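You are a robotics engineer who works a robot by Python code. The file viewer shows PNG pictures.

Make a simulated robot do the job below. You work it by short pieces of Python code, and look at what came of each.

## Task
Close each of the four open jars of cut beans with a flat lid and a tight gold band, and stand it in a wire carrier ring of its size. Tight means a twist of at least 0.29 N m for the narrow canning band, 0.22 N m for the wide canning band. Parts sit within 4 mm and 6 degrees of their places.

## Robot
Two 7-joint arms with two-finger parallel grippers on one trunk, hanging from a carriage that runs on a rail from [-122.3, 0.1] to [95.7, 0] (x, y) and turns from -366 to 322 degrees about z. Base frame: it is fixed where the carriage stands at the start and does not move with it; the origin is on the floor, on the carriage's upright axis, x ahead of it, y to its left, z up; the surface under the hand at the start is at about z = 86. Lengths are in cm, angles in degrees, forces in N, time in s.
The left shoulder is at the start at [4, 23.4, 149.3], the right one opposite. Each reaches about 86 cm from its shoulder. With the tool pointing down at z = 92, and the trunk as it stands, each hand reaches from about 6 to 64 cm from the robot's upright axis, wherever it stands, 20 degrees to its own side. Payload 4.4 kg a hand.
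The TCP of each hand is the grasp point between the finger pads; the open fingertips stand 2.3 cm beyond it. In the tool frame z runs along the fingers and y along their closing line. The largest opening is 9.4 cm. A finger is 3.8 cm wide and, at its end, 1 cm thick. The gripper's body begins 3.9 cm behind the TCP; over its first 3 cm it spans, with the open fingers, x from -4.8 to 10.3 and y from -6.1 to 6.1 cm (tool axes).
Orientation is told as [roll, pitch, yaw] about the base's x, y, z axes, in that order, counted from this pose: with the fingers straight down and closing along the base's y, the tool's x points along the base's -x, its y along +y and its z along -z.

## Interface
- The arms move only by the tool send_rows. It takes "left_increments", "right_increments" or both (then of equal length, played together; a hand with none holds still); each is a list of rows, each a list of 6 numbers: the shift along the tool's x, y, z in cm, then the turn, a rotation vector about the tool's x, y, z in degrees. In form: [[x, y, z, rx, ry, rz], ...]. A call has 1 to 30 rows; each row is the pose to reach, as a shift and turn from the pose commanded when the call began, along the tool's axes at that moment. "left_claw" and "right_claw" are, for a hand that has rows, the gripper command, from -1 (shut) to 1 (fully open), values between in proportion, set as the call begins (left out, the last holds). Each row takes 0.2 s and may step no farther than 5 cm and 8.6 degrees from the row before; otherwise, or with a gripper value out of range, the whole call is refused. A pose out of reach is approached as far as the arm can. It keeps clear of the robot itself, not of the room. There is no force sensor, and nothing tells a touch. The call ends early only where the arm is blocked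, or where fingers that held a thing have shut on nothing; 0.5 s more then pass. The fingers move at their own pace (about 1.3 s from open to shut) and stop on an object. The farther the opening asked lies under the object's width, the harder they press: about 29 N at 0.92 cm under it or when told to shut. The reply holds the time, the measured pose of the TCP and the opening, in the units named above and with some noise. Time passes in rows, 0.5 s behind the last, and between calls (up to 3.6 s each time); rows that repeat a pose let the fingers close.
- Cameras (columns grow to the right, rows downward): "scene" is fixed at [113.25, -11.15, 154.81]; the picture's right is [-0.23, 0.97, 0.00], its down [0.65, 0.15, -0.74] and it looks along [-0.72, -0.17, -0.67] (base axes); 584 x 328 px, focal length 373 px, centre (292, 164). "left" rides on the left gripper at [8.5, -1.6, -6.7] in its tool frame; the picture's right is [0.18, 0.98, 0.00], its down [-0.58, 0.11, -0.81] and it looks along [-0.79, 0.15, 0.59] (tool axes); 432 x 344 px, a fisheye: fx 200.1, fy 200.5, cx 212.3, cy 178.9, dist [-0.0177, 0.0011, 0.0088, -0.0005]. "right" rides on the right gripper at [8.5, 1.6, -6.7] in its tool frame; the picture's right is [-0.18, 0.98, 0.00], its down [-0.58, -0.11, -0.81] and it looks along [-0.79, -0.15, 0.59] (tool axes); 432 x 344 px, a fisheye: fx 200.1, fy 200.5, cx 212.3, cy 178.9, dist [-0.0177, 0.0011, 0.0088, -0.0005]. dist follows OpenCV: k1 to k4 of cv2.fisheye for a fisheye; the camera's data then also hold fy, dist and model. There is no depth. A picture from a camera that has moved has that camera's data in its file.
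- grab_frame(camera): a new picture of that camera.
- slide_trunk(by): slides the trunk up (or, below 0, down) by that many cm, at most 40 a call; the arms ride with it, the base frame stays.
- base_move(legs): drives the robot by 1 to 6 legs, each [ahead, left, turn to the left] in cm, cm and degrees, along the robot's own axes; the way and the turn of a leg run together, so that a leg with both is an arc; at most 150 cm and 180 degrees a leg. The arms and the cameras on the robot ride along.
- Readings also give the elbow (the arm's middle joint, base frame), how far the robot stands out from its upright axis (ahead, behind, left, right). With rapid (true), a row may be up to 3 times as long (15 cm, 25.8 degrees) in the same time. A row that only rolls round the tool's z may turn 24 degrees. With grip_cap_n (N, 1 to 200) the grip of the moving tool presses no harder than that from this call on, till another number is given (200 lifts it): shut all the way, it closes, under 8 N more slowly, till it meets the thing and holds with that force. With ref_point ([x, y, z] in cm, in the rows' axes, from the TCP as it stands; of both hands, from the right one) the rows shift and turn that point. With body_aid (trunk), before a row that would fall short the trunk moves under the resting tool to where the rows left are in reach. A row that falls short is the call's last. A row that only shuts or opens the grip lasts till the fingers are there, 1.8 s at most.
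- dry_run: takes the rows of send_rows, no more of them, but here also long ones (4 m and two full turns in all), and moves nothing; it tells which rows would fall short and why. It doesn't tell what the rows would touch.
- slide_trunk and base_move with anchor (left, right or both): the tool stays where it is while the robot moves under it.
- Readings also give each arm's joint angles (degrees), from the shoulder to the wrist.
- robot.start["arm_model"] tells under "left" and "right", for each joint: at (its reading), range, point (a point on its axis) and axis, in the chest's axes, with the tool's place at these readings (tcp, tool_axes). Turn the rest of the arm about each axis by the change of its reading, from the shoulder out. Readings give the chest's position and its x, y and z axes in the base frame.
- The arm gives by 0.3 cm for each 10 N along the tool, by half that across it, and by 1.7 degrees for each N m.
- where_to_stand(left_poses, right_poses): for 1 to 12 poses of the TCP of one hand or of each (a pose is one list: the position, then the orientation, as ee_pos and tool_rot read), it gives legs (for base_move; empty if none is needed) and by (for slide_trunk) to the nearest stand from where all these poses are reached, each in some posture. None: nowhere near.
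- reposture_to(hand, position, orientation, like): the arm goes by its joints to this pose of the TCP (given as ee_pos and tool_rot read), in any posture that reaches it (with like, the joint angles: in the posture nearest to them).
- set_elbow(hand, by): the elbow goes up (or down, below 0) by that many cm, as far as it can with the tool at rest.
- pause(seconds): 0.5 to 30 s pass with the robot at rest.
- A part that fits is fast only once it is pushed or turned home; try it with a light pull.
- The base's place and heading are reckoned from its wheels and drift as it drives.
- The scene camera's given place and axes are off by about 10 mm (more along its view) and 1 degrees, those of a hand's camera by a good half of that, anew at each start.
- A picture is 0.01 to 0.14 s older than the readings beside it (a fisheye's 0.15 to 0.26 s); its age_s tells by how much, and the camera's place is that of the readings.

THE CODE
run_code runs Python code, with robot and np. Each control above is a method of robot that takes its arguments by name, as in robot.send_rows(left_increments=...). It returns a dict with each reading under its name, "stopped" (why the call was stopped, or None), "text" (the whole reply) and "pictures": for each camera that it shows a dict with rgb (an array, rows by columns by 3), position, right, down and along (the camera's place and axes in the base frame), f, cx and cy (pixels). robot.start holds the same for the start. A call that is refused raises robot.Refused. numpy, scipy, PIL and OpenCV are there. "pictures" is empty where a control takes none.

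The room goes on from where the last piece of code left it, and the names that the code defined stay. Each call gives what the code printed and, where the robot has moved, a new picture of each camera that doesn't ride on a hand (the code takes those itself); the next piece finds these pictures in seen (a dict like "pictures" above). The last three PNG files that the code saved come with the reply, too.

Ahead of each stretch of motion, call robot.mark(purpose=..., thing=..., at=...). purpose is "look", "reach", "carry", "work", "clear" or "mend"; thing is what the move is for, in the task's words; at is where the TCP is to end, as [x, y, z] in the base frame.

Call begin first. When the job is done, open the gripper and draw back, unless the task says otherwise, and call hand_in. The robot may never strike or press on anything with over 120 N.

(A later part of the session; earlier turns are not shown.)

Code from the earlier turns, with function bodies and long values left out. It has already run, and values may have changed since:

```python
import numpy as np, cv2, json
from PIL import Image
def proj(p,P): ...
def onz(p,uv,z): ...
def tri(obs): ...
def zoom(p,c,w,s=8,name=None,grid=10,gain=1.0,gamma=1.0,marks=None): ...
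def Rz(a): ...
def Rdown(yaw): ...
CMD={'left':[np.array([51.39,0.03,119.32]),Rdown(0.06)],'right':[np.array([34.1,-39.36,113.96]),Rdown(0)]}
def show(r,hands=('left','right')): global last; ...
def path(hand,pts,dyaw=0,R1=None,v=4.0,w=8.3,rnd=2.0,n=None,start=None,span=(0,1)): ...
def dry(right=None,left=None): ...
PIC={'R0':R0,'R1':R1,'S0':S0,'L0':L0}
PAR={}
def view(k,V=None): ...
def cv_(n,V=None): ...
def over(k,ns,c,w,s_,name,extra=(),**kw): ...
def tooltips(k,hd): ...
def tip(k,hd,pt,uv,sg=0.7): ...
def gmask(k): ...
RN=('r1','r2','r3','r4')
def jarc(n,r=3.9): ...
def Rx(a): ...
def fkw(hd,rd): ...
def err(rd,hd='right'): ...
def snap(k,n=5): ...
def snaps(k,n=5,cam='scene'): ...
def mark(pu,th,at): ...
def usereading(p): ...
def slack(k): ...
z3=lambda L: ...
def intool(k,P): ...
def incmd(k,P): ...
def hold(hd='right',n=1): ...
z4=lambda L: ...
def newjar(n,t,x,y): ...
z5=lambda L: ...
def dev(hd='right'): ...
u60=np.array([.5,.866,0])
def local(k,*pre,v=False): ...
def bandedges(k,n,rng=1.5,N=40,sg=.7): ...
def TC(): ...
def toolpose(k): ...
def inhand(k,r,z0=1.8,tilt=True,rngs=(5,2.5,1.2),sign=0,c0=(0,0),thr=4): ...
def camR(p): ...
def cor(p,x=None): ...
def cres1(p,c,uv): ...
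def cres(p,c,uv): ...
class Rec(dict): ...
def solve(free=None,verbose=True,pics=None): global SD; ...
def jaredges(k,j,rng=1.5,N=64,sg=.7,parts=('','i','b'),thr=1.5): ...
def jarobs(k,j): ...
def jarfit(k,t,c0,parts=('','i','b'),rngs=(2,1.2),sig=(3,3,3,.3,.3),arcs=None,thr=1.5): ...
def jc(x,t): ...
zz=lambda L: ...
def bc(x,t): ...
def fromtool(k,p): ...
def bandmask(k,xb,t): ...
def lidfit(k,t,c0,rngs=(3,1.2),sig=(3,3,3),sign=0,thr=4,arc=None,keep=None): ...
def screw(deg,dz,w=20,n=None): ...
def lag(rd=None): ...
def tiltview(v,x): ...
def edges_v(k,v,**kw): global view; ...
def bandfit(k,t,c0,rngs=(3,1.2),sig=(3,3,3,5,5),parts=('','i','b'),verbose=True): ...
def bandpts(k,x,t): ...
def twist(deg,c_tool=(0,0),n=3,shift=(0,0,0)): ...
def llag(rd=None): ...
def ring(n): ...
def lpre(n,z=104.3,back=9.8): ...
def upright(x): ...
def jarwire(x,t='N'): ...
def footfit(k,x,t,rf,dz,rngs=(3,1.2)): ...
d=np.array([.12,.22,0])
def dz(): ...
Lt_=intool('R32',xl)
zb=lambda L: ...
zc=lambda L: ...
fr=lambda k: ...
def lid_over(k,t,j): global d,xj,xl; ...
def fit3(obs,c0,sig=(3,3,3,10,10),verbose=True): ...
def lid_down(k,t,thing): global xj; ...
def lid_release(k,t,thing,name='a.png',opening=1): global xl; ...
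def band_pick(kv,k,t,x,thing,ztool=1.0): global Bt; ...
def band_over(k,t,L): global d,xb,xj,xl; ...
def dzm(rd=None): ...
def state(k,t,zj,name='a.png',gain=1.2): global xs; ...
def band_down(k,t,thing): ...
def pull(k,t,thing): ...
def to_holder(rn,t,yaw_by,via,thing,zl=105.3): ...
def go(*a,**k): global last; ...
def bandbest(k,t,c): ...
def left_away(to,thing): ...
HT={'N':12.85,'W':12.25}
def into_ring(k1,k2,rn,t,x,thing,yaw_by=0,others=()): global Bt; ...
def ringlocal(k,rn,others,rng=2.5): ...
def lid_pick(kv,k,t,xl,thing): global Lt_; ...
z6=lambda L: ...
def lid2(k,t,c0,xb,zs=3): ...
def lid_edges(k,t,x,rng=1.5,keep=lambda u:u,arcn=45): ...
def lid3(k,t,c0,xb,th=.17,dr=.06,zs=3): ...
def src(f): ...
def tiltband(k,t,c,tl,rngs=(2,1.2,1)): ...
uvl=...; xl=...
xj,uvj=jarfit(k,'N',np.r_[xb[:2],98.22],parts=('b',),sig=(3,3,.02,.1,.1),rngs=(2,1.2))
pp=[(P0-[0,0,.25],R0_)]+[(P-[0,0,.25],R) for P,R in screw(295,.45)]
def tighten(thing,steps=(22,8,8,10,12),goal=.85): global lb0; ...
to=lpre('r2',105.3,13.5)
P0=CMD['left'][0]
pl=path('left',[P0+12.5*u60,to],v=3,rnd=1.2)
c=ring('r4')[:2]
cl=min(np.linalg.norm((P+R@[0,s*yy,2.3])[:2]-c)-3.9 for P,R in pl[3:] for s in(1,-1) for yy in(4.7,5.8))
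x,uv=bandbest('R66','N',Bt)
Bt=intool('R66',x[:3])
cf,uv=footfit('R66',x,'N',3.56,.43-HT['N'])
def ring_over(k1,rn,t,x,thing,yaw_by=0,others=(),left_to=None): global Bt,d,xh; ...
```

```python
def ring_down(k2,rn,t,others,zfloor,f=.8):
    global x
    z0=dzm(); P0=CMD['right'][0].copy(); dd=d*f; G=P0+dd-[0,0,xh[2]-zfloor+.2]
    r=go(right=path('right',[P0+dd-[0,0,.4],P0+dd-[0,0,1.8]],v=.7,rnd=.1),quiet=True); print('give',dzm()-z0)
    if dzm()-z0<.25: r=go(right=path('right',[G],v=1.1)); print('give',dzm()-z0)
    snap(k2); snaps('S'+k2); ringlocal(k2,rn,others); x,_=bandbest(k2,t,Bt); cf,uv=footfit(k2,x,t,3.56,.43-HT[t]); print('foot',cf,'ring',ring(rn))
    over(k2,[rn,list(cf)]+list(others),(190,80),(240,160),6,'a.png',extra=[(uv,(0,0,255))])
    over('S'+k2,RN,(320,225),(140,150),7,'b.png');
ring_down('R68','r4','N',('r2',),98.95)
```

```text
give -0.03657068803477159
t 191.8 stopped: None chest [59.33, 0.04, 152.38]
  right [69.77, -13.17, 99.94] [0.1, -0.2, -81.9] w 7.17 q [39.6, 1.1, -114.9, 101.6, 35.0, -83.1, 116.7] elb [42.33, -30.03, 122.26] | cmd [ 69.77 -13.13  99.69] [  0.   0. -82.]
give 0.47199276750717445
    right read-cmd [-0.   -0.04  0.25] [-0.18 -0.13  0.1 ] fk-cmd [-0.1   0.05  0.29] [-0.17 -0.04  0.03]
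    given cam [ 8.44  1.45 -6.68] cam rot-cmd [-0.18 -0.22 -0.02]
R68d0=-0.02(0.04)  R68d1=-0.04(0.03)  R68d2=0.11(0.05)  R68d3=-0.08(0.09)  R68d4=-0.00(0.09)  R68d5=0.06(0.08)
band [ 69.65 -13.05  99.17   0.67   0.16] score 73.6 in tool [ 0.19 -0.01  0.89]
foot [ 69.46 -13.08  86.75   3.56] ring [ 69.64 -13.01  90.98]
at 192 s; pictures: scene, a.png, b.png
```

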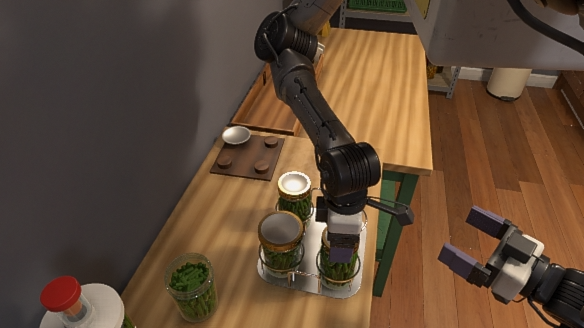

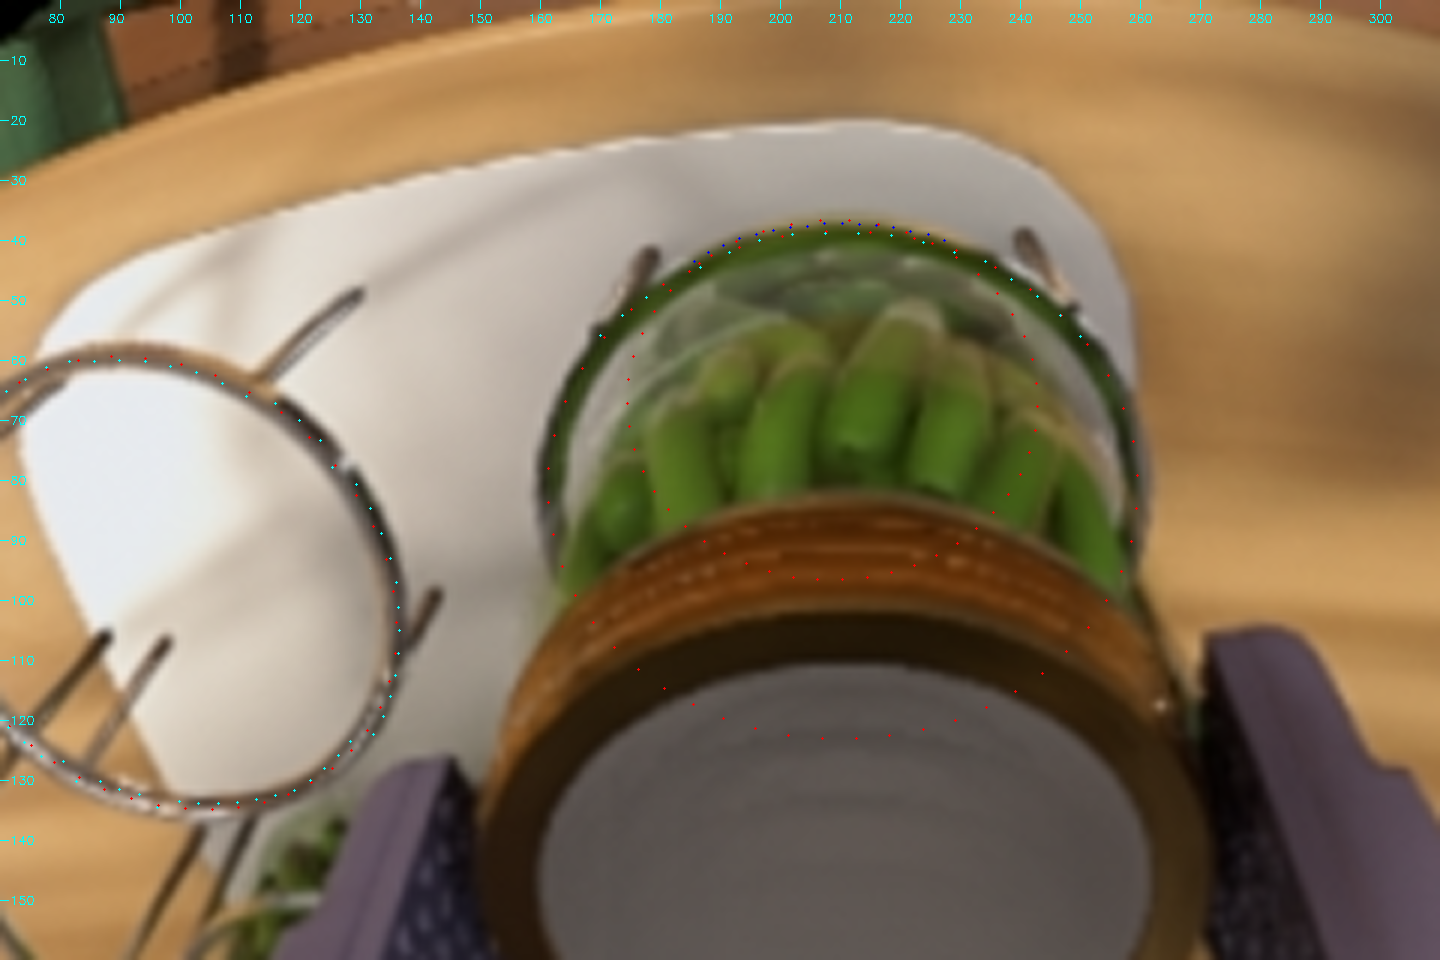

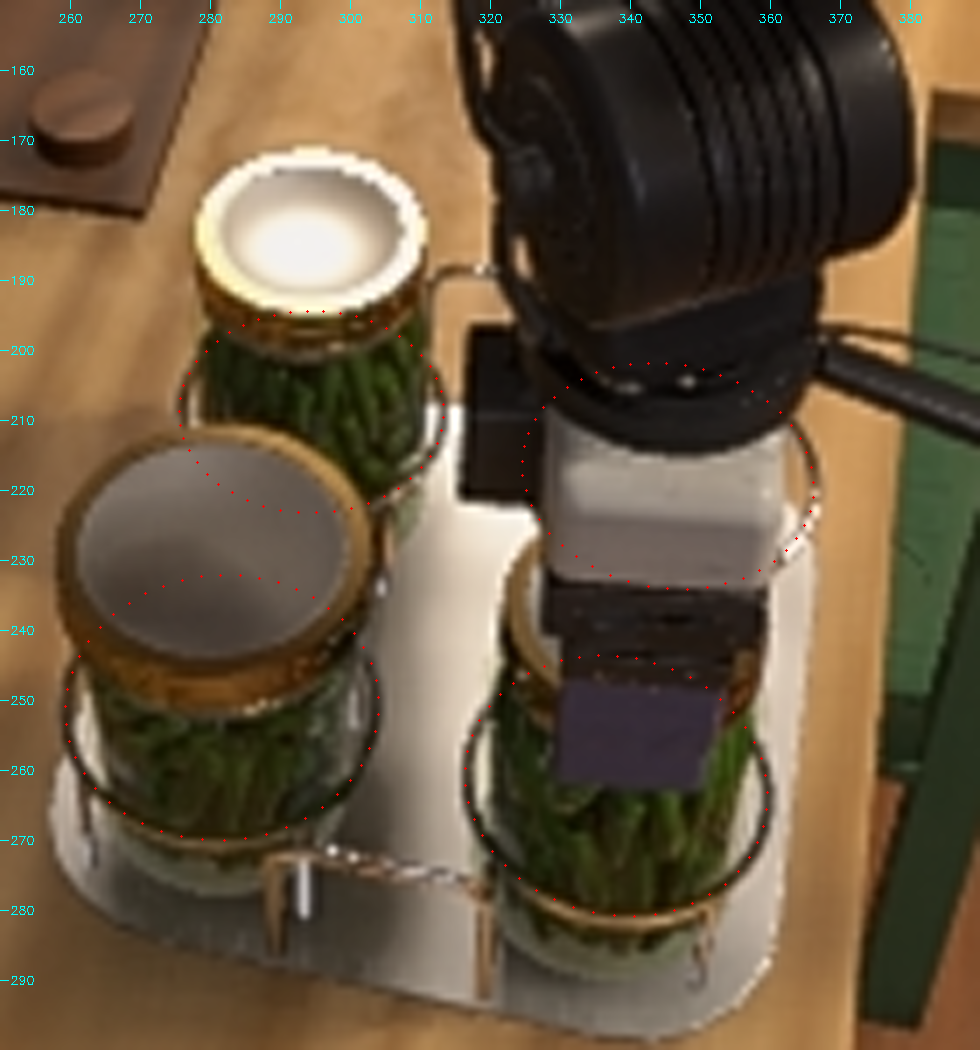

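```python
P0=CMD['right'][0].copy(); mark('clear','narrow jar',P0+[0,0,5])
go(right=hold(),right_claw=1,quiet=True)
L=cv_('LW1')[:3]; H=L+[0,0,4.5]; mark('reach','wide flat lid',L+[0,0,1.87])
pp=path('right',[np.r_[P0[:2],105.5],[46,-35,104.5],H+[0,0,3.5],H],dyaw=-8,v=3.6,rnd=1.3,span=(.2,.8)); dry(right=pp)
print(np.array([p for p,_ in pp[:6]]).round(1))
r=go(right=pp); snap('R69'); xl,uvl=lidfit('R69','W',L,rngs=(4,2,1.2)); print(intool('R69',xl))
over('R69',[[*xl,PAR['LWr']]],(214,110),(300,220),4,'a.png',gain=1.2,extra=[(uvl,(0,255,255))]);
```

```text
Traceback (most recent call last):
  File "code95", line 4, in <module>
    pp=path('right',[np.r_[P0[:2],105.5],[46,-35,104.5],H+[0,0,3.5],H],dyaw=-8,v=3.6,rnd=1.3,span=(.2,.8)); dry(right=pp)
  File "code6", line 20, in path
    Q=np.array([P0]+[np.array(p,float) for p in pts]); d=np.r_[0,np.cumsum(np.linalg.norm(np.diff(Q,axis=0),axis=1)+1e-6)]
ValueError: setting an array element with a sequence. The requested array has an inhomogeneous shape after 1 dimensions. The detected shape was (5,) + inhomogeneous part.
at 193 s; pictures: scene
```

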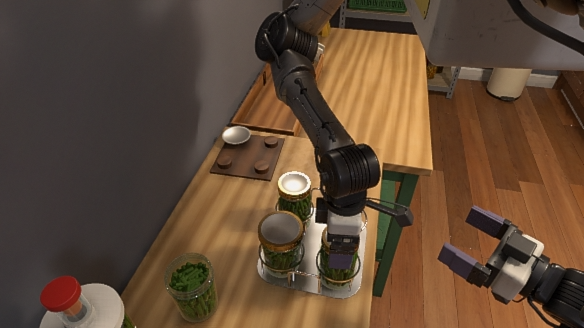

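```python
L=np.array(cv_('LW1')[:3]); H=L+[0,0,4.5]; mark('reach','wide flat lid',L+[0,0,1.87])
pp=path('right',[np.r_[P0[:2],105.5],[46,-35,104.5],H+[0,0,3.5],H],dyaw=-8,v=3.6,rnd=1.3,span=(.2,.8)); dry(right=pp)
print(np.array([p for p,_ in pp[:6]]).round(1))
r=go(right=pp); snap('R69'); xl,uvl=lidfit('R69','W',L,rngs=(4,2,1.2)); print(intool('R69',xl))
over('R69',[[*xl,PAR['LWr']]],(214,110),(300,220),4,'a.png',gain=1.2,extra=[(uvl,(0,255,255))]);
```

```text
dry [19] every row is in reach
[[ 69.8 -13.1 100.8]
 [ 69.7 -13.2 103.6]
 [ 68.  -14.8 105.4]
 [ 65.4 -17.1 105.3]
 [ 62.8 -19.5 105.2]
 [ 60.2 -21.9 105.1]]
t 196.9 stopped: None chest [59.29, 0.02, 152.15]
  right [32.14, -47.73, 92.94] [0.0, -0.1, -90.1] w 9.37 q [55.4, 43.7, -113.0, 76.0, 68.8, -40.3, 56.5] elb [16.95, -34.06, 134.5] | cmd [ 32.34 -47.76  93.  ] [  0.   0. -90.]
    right read-cmd [-0.2   0.03 -0.06] [-0.1  0.  -0.1] fk-cmd [-0.38  0.04 -0.09] [-0.09 -0.03 -0.09]
    given cam [ 8.32  1.43 -6.78] cam rot-cmd [-0.18 -0.03  0.01]
lid [ 32.23 -47.72  88.43] 94 median px 0.12
[0.09 0.19 4.54]
at 197 s; pictures: scene, a.png
```

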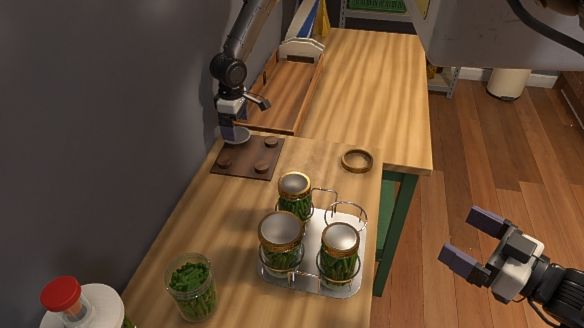

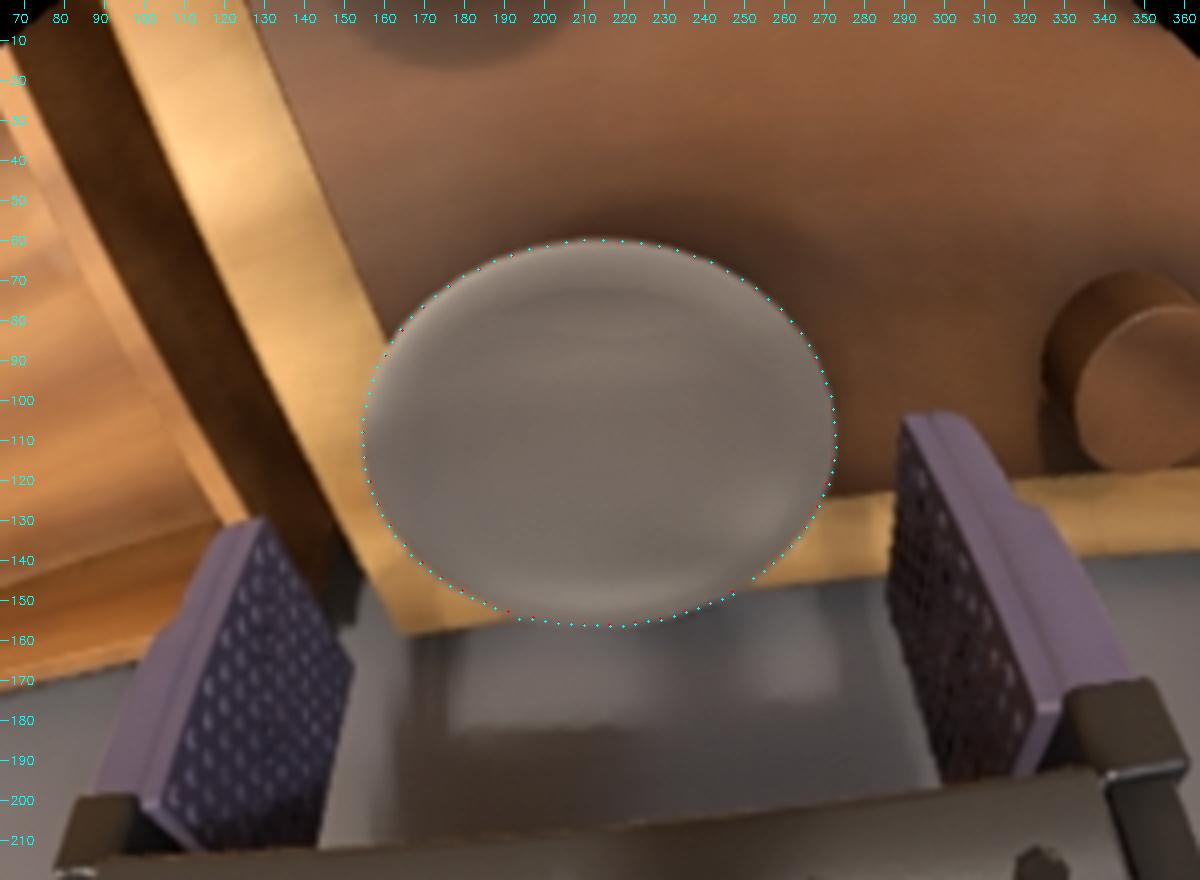

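```python
ok=lid_pick('R69','R70','W',xl-[.07,0,0],'wide flat lid'); print(ok)
over('R70',[[*fromtool('R70',Lt_),PAR['LWr']]],(214,120),(240,180),4,'a.png',gain=1.2);
```

```text
t 198.1 stopped: None chest [59.29, 0.01, 152.15]
  right [32.39, -47.82, 90.27] [0.1, -0.1, -90.0] w 9.37 q [52.3, 40.5, -112.2, 69.9, 70.3, -38.1, 53.8] elb [18.28, -33.85, 132.65] | cmd [ 32.46 -47.68  90.33] [  0.   0. -90.]
    right read-cmd [-0.07 -0.14 -0.06] [-0.1 -0.1  0. ] fk-cmd [-0.2  -0.01 -0.11] [-0.09 -0.05  0.07]
t 199.6 stopped: None chest [59.29, 0.01, 152.15]
  right [32.48, -47.54, 90.35] [0.1, -0.2, -90.1] w 8.17 q [52.3, 40.6, -112.2, 70.1, 70.0, -38.0, 54.1] elb [18.28, -33.85, 132.65] | cmd [ 32.46 -47.68  90.33] [  0.   0. -90.]
    right read-cmd [0.02 0.14 0.02] [-0.2 -0.1 -0.1] fk-cmd [-0.2   0.01 -0.08] [-0.23 -0.1   0.04]
    given cam [ 8.26  1.34 -6.61] cam rot-cmd [-0.17 -0.08  0.02]
lid [ 32.35 -47.69  88.6 ] 67 median px 0.12
[-0.02  0.    1.7 ]
True
at 200 s; pictures: scene, a.png
```

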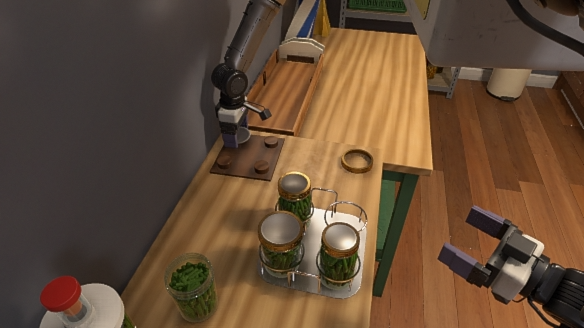

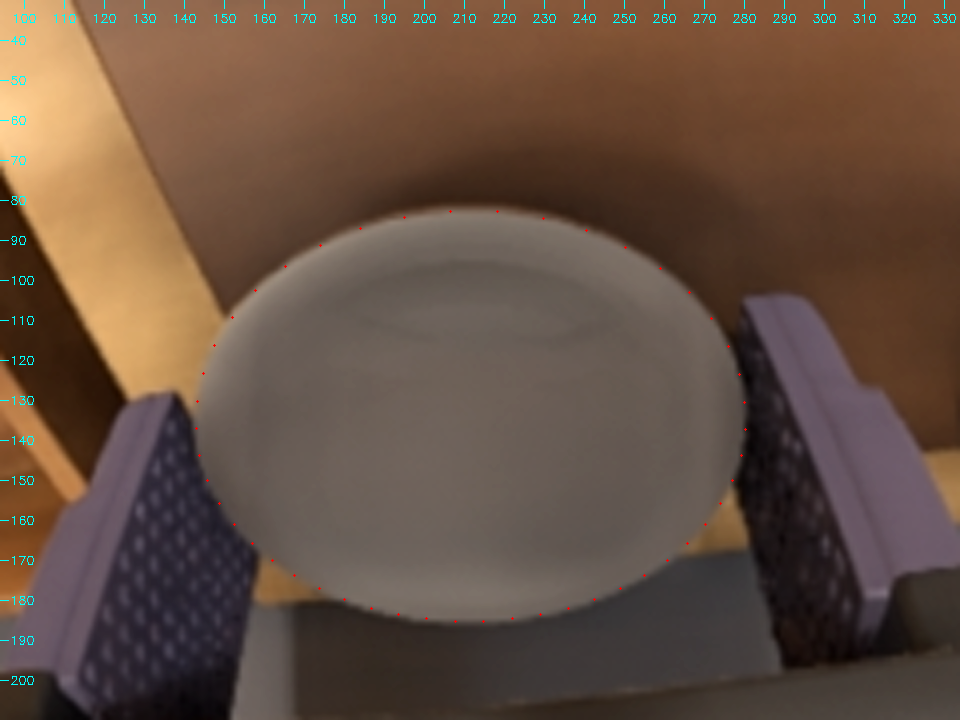

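```python
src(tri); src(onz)
snaps('S70'); snaps('L70',cam='left')
Image.fromarray(np.hstack([zoom(PIC['S70'],(100,278),(160,100),6,gain=1.3),zoom(PIC['L65'],(382,130),(100,100),6,gain=1.2)])).save('a.png')
Image.fromarray(zoom(PIC['L70'],(216,172),(432,344),3,gain=1.3)).save('b.png')
ks=[k for k in PIC if k.startswith('R')]
for k in ks:
    uv=proj(view(k),np.array([[97,-45,108.]]))[0]
    if 20<uv[0]<412 and 10<uv[1]<200: print(k,uv.round(0),view(k)['position'].round(0))
```

```text
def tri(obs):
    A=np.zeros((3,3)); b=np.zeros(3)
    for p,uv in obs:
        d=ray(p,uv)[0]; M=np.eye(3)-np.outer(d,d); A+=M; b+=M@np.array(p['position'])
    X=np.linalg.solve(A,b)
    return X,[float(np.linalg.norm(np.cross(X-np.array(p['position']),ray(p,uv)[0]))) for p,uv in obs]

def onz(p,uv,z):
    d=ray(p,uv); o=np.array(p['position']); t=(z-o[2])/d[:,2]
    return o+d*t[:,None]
at 200 s; pictures: a.png, b.png
```

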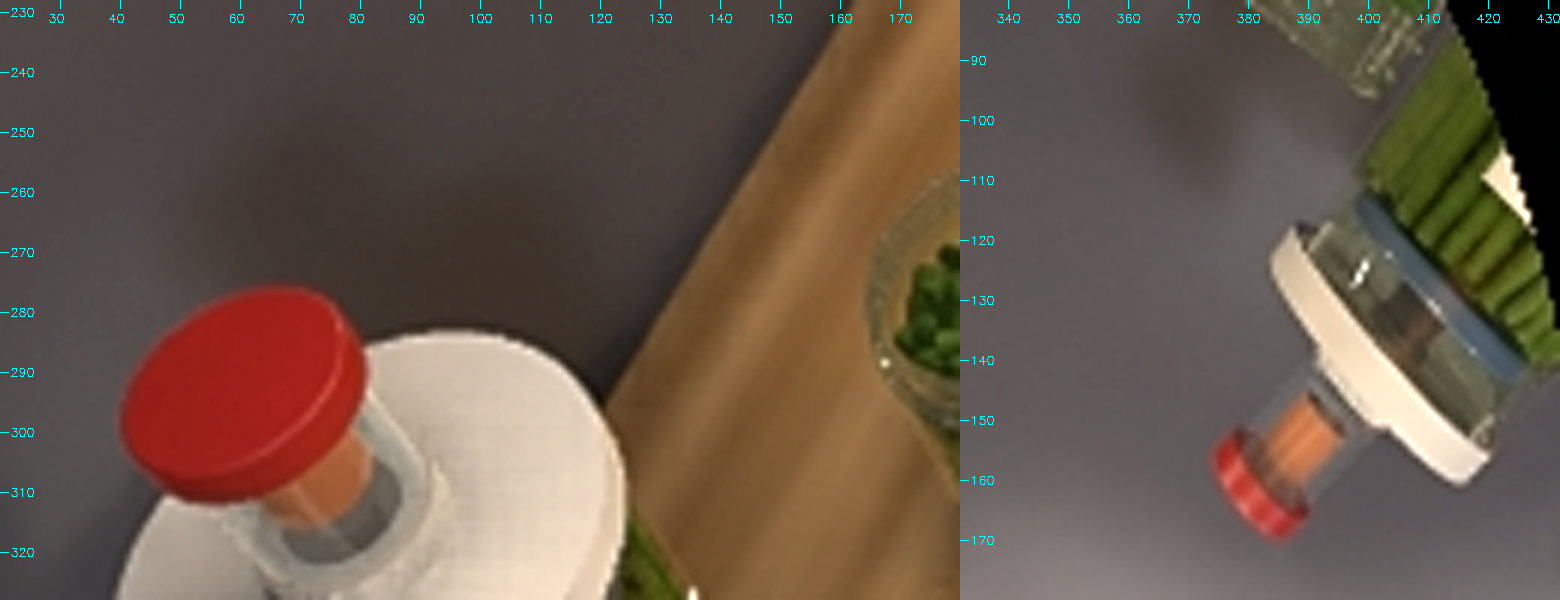

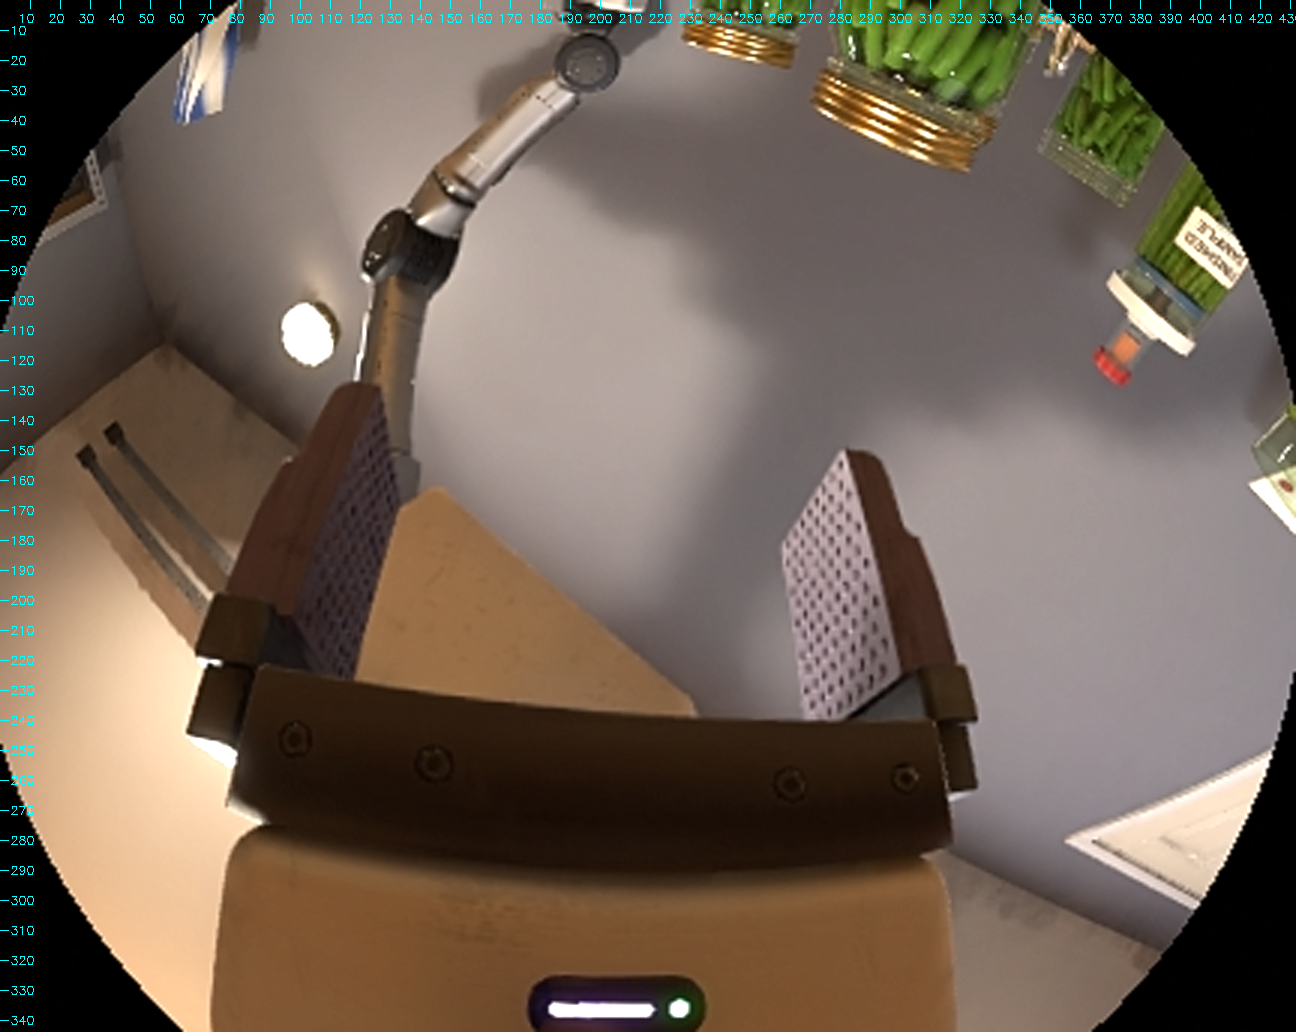

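```python
X,e=tri([(view('S70'),np.array([[60.5,293.7]])),(view('L65'),np.array([[382,161.]])),(view('L70'),np.array([[370.5,122.]]))]); print('cap',X,e)
X2,e=tri([(view('S70'),np.array([[82,322.]])),(view('L65'),np.array([[402,139.]])),(view('L70'),np.array([[383.5,104.5]]))]); print('lid',X2,e)
pts=onz(view('S70'),np.array([[81,285],[95,283],[110,286],[120,296],[123,310],[120,325],[46,312],[40,325.]]),X2[2]+.6); print(pts, np.linalg.norm(pts[:,:2]-X[:2],axis=1))
j4=np.array(cv_('j4')[:3]); print('dist',np.linalg.norm(X[:2]-j4[:2]),'az',np.degrees(np.arctan2(*(X-j4)[1::-1])))
# hand's outline from the scene picture over r4
k='SR68'; P,R=PIC['R68']['cmd']
mk=[]
for xx in(8.5,10.3,12,14):
    mk.append((proj(view(k),np.array([P+R@[xx,1.6,-z] for z in(4,7,10,13,16)])),(255,0,0)))
zoom(view(k),(375,205),(120,100),10,'a.png',marks=mk,gain=1.8);
```

```text
cap [ 96.12 -46.   111.78] [0.18935614076998689, 0.13107457400732556, 0.12140905379723532]
lid [ 96.23 -45.96 104.64] [0.022772447304878256, 0.07971691449577663, 0.0724312384736641]
[[ 91.59 -49.23 105.24]
 [ 90.84 -47.4  105.24]
 [ 90.77 -44.93 105.24]
 [ 91.85 -42.6  105.24]
 [ 93.64 -41.   105.24]
 [ 95.63 -40.22 105.24]
 [ 96.34 -51.39 105.24]
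 [ 98.11 -50.9  105.24]] [5.56 5.46 5.46 5.46 5.58 5.8  5.4  5.29]
dist 16.032019121023406 az -29.56244677750856
at 200 s; pictures: a.png
```

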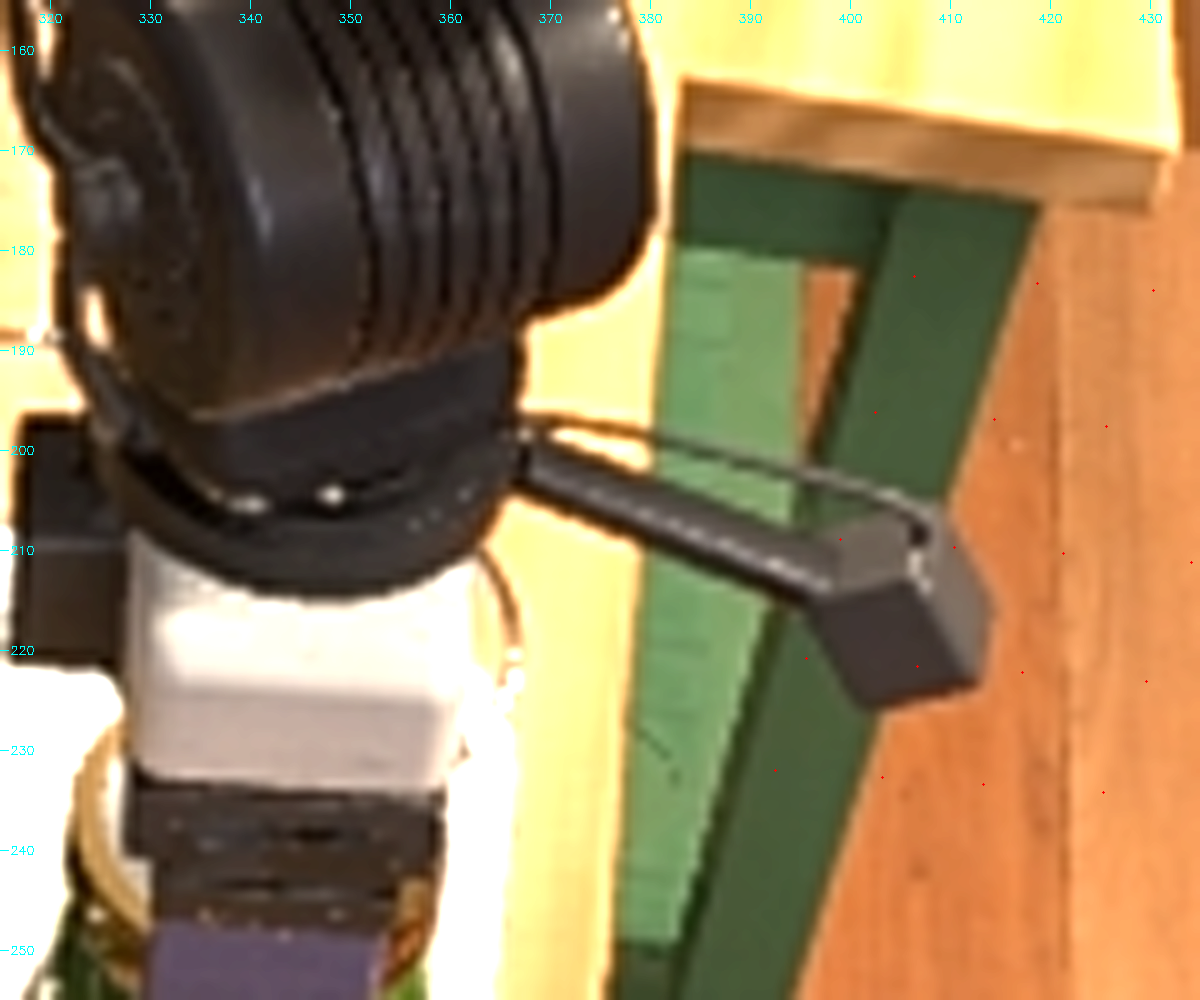

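```python
P0=CMD['right'][0].copy(); Rt=Rdown(-65); G=j4+[0,0,2.1]-Rt@Lt_
mark('carry','wide flat lid',G-[0,0,1.8])
pp=path('right',[P0+[0,0,5],[52,-42,101.5],G+[-6,-.5,1.8],G+[0,0,1.4],G],dyaw=25,v=3.8,rnd=1.3,span=(.2,.9)); dry(right=pp)
r=go(right=pp); snap('R71'); lid_over('R71','W','j4')
```

```text
dry [17] every row is in reach
t 203.5 stopped: None chest [59.29, -0.0, 152.14]
  right [82.03, -38.16, 101.27] [-0.1, 0.2, -65.1] w 8.17 q [56.6, -13.5, -107.5, 56.4, 65.9, -66.5, 63.9] elb [52.92, -34.84, 131.7] | cmd [ 82.16 -38.07 101.36] [  0.   0. -65.]
    right read-cmd [-0.13 -0.09 -0.09] [ 0.14  0.18 -0.1 ] fk-cmd [-0.35 -0.06 -0.15] [ 0.07  0.28 -0.07]
    given cam [ 8.47  1.37 -6.77] cam rot-cmd [-0.06  0.2  -0.02]
lid [ 81.92 -38.17  99.6 ] 63 median px 0.18
fit [ 82.18 -38.16  97.45  -0.46  -0.07] sd [0.02 0.02 0.06 0.19 0.2 ] rms 1.1 39
jar [-0.09  0.27  3.84] lid [0.02 0.02 1.69] at pick [-0.02  0.    1.7 ]
jar-lid [ 0.27  0.06 -2.14]
at 203 s; pictures: scene, a.png
```

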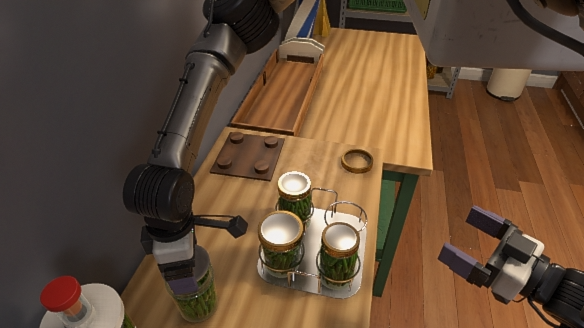

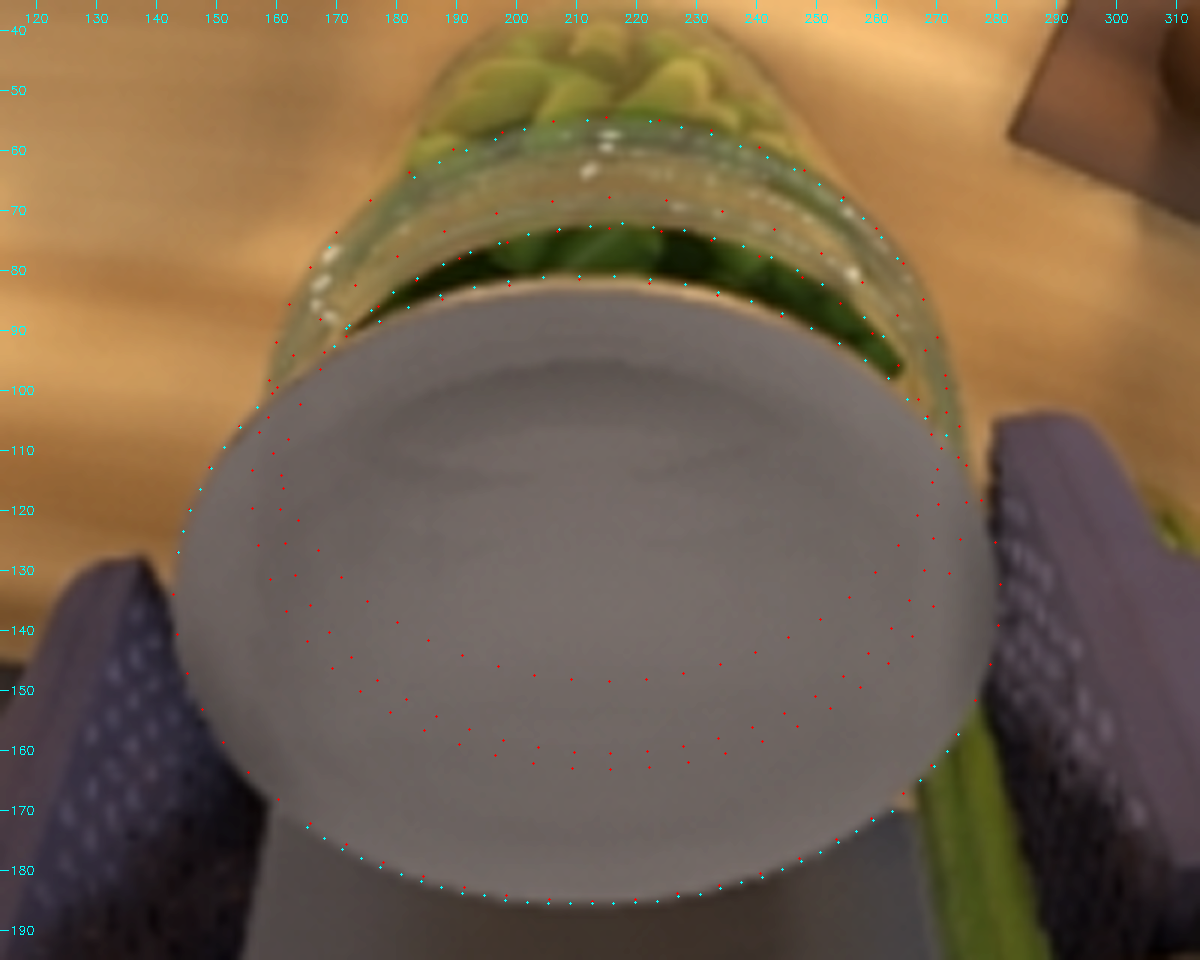

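```python
lid_down('R72','W','wide flat lid')
```

```text
t 204.8 stopped: None chest [59.29, 0.01, 152.14]
  right [82.38, -37.99, 99.49] [-0.3, -0.4, -65.0] w 8.18 q [54.4, -15.3, -107.9, 51.7, 64.9, -64.6, 62.0] elb [53.76, -33.71, 130.97] | cmd [ 82.43 -38.01  99.52] [  0.   0. -65.]
    right read-cmd [-0.05  0.02 -0.03] [-0.49  0.1  -0.  ] fk-cmd [-0.2   0.06 -0.08] [-0.42  0.06  0.06]
    given cam [ 8.3   1.26 -6.78] cam rot-cmd [-0.53  0.04 -0.07]
fit [ 82.14 -38.06  97.42  -0.02   0.  ] sd [0.02 0.02 0.04 0.1  0.1 ] rms 0.96 19
jar [ 0.11 -0.09  2.1 ] lid [-0.02  0.    1.7 ]
at 205 s; pictures: scene, b.png
```

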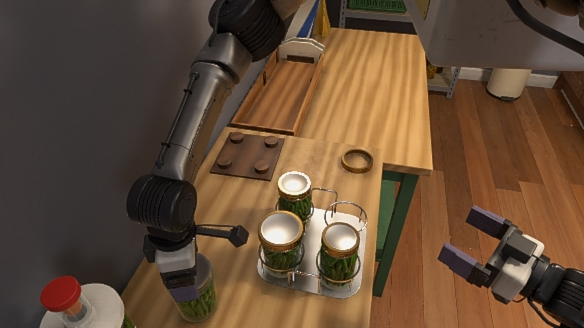

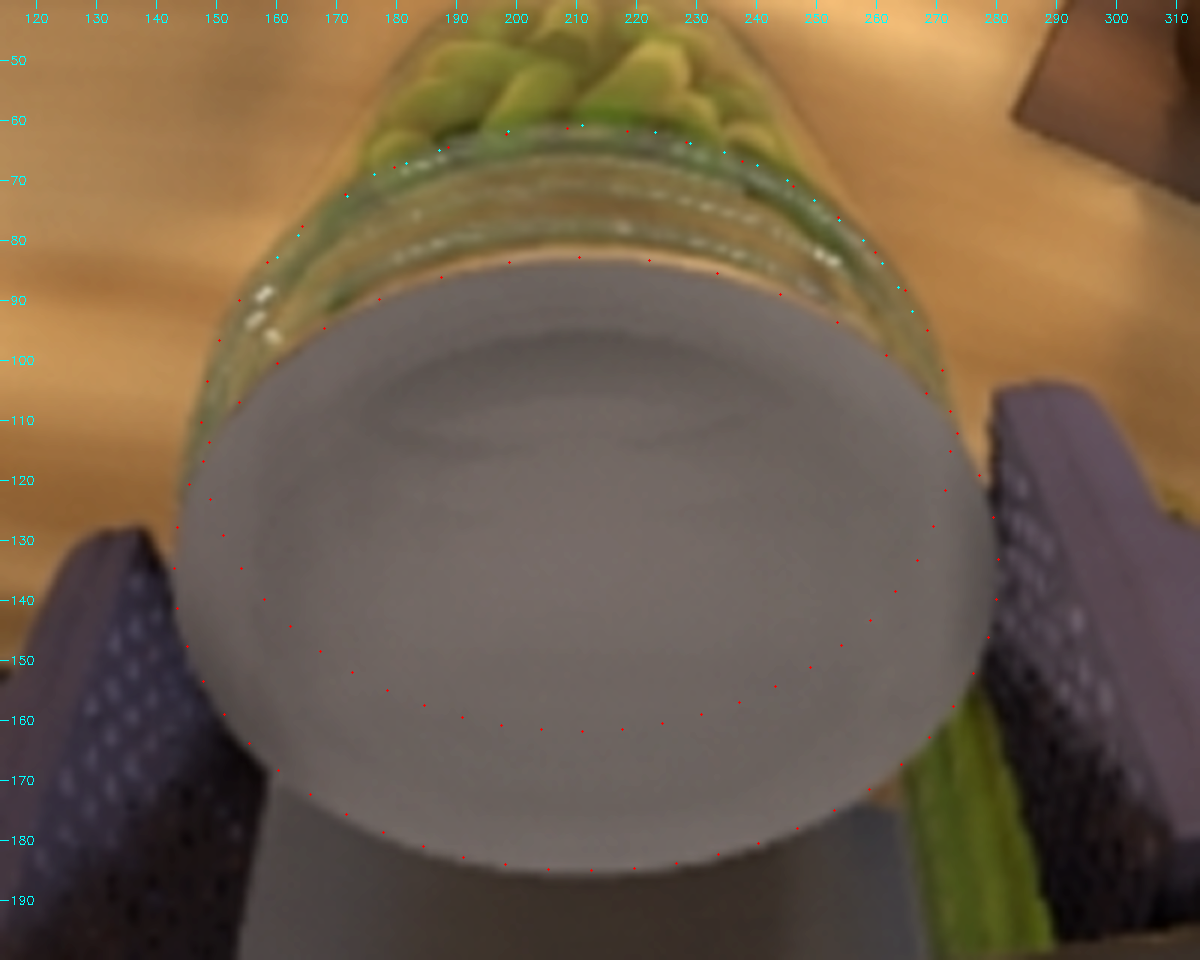

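```python
P0,R0_=CMD['right']; G=P0+R0_@[.08,-.08,.17]
go(right=path('right',[G],n=2),quiet=True); snap('R73'); xj,uvj=jarfit('R73','W',xj,parts=('b',),sig=(3,3,.04,.1,.1)); o=intool('R73',xj)-Lt_; print(o)
if np.hypot(*o[:2])<.13: print(lid_release('R74','W','wide flat lid'))
```

```text
right read-cmd [-0.04 -0.02 -0.03] [-0.36  0.05  0.1 ] fk-cmd [-0.18  0.03  0.05] [-0.38  0.04 -0.06]
    given cam [ 8.29  1.4  -6.79] cam rot-cmd [-0.45  0.04 -0.02]
fit [ 82.21 -38.16  97.4   -0.01  -0.  ] sd [0.02 0.02 0.04 0.1  0.1 ] rms 0.81 23
[-0.03 -0.04  0.28]
t 207.5 stopped: None chest [59.29, 0.01, 152.17]
  right [82.21, -38.06, 102.25] [-0.2, -0.2, -55.2] w 9.42 q [58.3, -13.4, -108.6, 58.4, 67.0, -66.4, 55.7] elb [52.68, -35.2, 132.56] | cmd [ 82.32 -37.97 102.35] [  0.   0. -55.]
    right read-cmd [-0.11 -0.09 -0.1 ] [-0.28  0.05 -0.2 ] fk-cmd [-0.27 -0.05 -0.15] [-0.26  0.02 -0.14]
    given cam [ 8.55  1.48 -6.77] cam rot-cmd [-0.28 -0.12 -0.12]
lid [ 82.13 -38.13  97.7 ] 89 median px 0.2
fit [ 82.1  -38.15  97.55  -0.    -0.  ] sd [0.02 0.01 0.02 0.1  0.1 ] rms 0.74 20
lid-jar [0.03 0.02 0.15] vs earlier [-0.08  0.03  0.3 ]
0.03803163807306324
at 207 s; pictures: scene, a.png
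```

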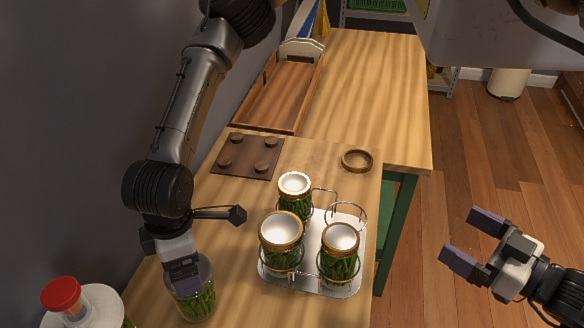

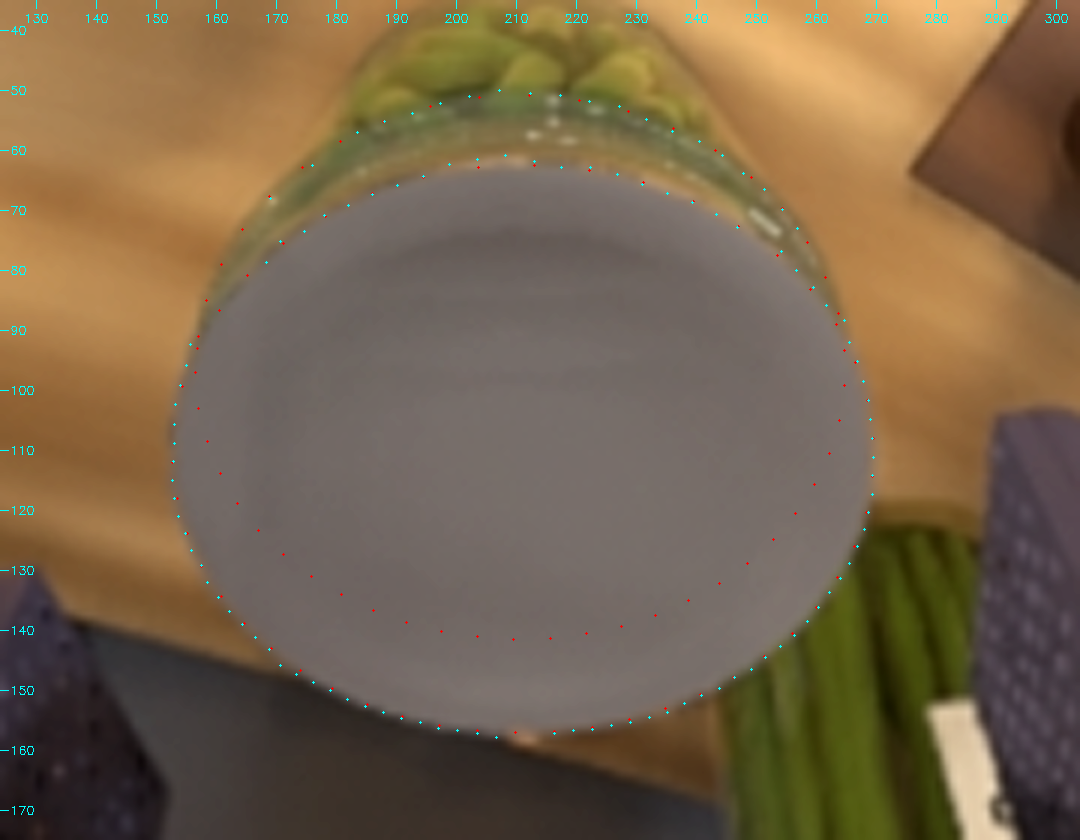

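```python
LID4=xl.copy()
Bc=np.array(cv_('BW1')[:3]); H=Bc+[0.1,0,3.8]; P0=CMD['right'][0].copy(); mark('reach','wide gold band',Bc+[0,0,1])
pp=path('right',[[76,-36.5,104.5],[48,-23,104.5],H+[0,0,3.5],H],dyaw=80,v=3.6,rnd=1.3,span=(0,.9)); dry(right=pp)
r=go(right=pp); snap('R75'); x,uv=bandfit('R75','W',Bc,rngs=(5,2.5,1.5,1),sig=(3,3,3,.3,.3)); print(intool('R75',x[:3]))
over('R75',[],(214,110),(240,180),5,'a.png',gain=1.2,extra=[(bandpts('R75',x,'W'),(255,0,0)),(uv,(0,255,255))]);
```

```text
dry [19] every row is in reach
t 211.7 stopped: None chest [59.47, -0.05, 152.08]
  right [33.67, -12.37, 91.12] [-0.1, 0.0, 25.0] w 9.42 q [31.6, 49.9, -124.8, 110.4, 4.1, -53.8, 2.8] elb [12.06, -23.76, 129.27] | cmd [ 33.83 -12.39  91.19] [ 0.  0. 25.]
    right read-cmd [-0.16  0.02 -0.07] [-0.09 -0.04  0.  ] fk-cmd [-0.04 -0.04 -0.2 ] [-0.03 -0.03  0.09]
    given cam [ 8.52  1.4  -6.71] cam rot-cmd [-0.   -0.06  0.05]
fit [ 33.69 -12.34  87.4    0.18   0.3 ] sd [0.01 0.01 0.02 0.19 0.17] rms 0.8 109
[-0.02  0.12  3.7 ]
at 212 s; pictures: scene, a.png
```

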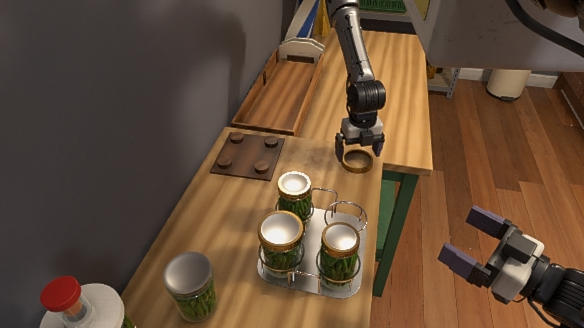

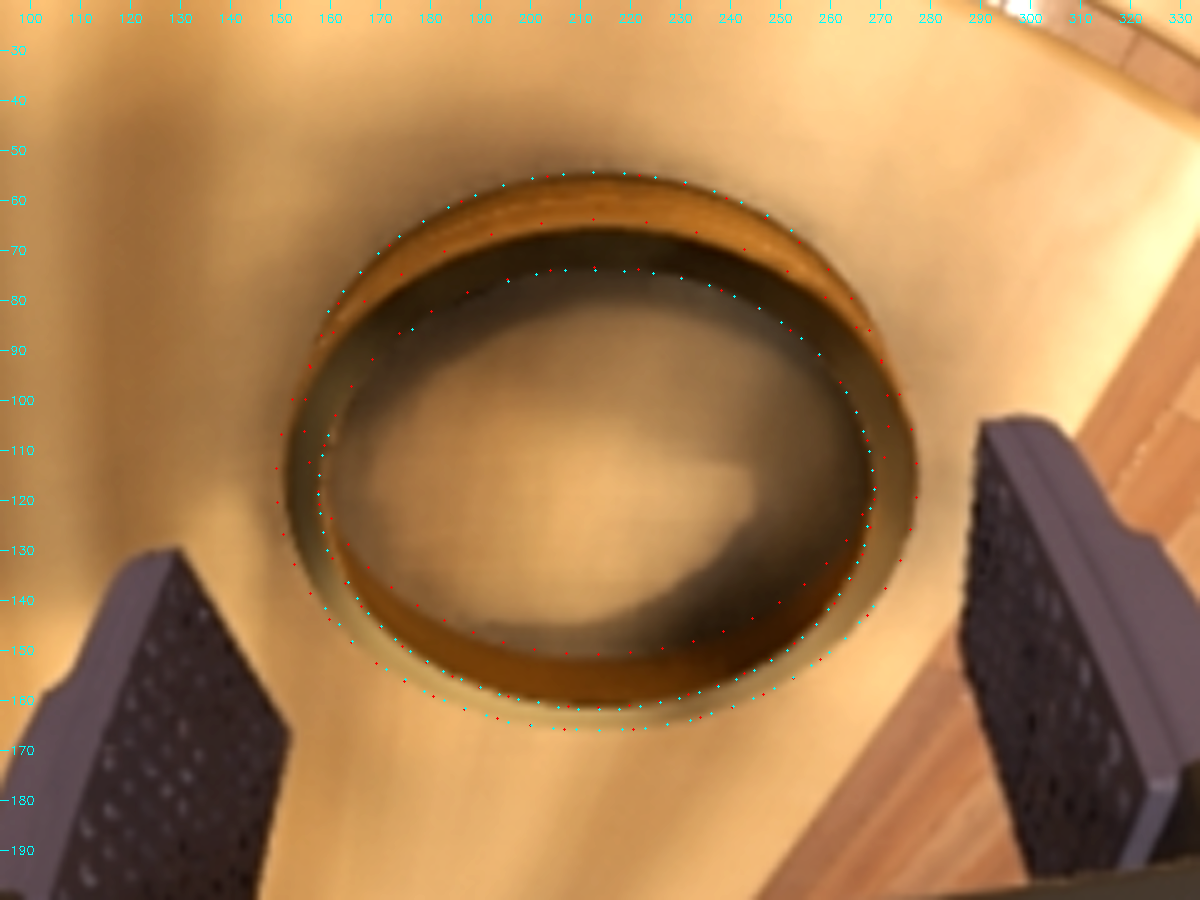

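```python
ok=band_pick('R75','R76','W',x,'wide gold band'); print(ok)
```

```text
t 213.2 stopped: None chest [59.47, -0.05, 152.07]
  right [33.79, -12.33, 88.34] [0.0, 0.1, 25.0] w 9.42 q [29.5, 47.4, -123.9, 104.6, 3.7, -50.9, 3.6] elb [13.22, -23.3, 127.36] | cmd [ 33.8  -12.27  88.48] [ 0.  0. 25.]
    right read-cmd [-0.01 -0.06 -0.14] [-0.04  0.09  0.  ] fk-cmd [-0.06 -0.06 -0.18] [-0.11  0.04 -0.02]
t 214.2 stopped: None chest [59.47, -0.05, 152.07]
  right [33.8, -12.32, 88.34] [0.0, 0.1, 25.0] w 8.9 q [29.5, 47.4, -123.9, 104.6, 3.8, -50.9, 3.6] elb [13.22, -23.3, 127.36] | cmd [ 33.8  -12.27  88.48] [ 0.  0. 25.]
    right read-cmd [ 0.   -0.05 -0.14] [-0.04  0.09  0.  ] fk-cmd [-0.07 -0.04 -0.18] [-0.04  0.08 -0.09]
    given cam [ 8.68  1.68 -6.66] cam rot-cmd [-0.01 -0.   -0.03]
fit [ 33.7  -12.34  87.55  -0.13   0.61] sd [0.01 0.01 0.01 0.16 0.13] rms 0.8 107
band in tool [ 0.02 -0.02  0.77]
True
at 214 s; pictures: scene, a.png
```

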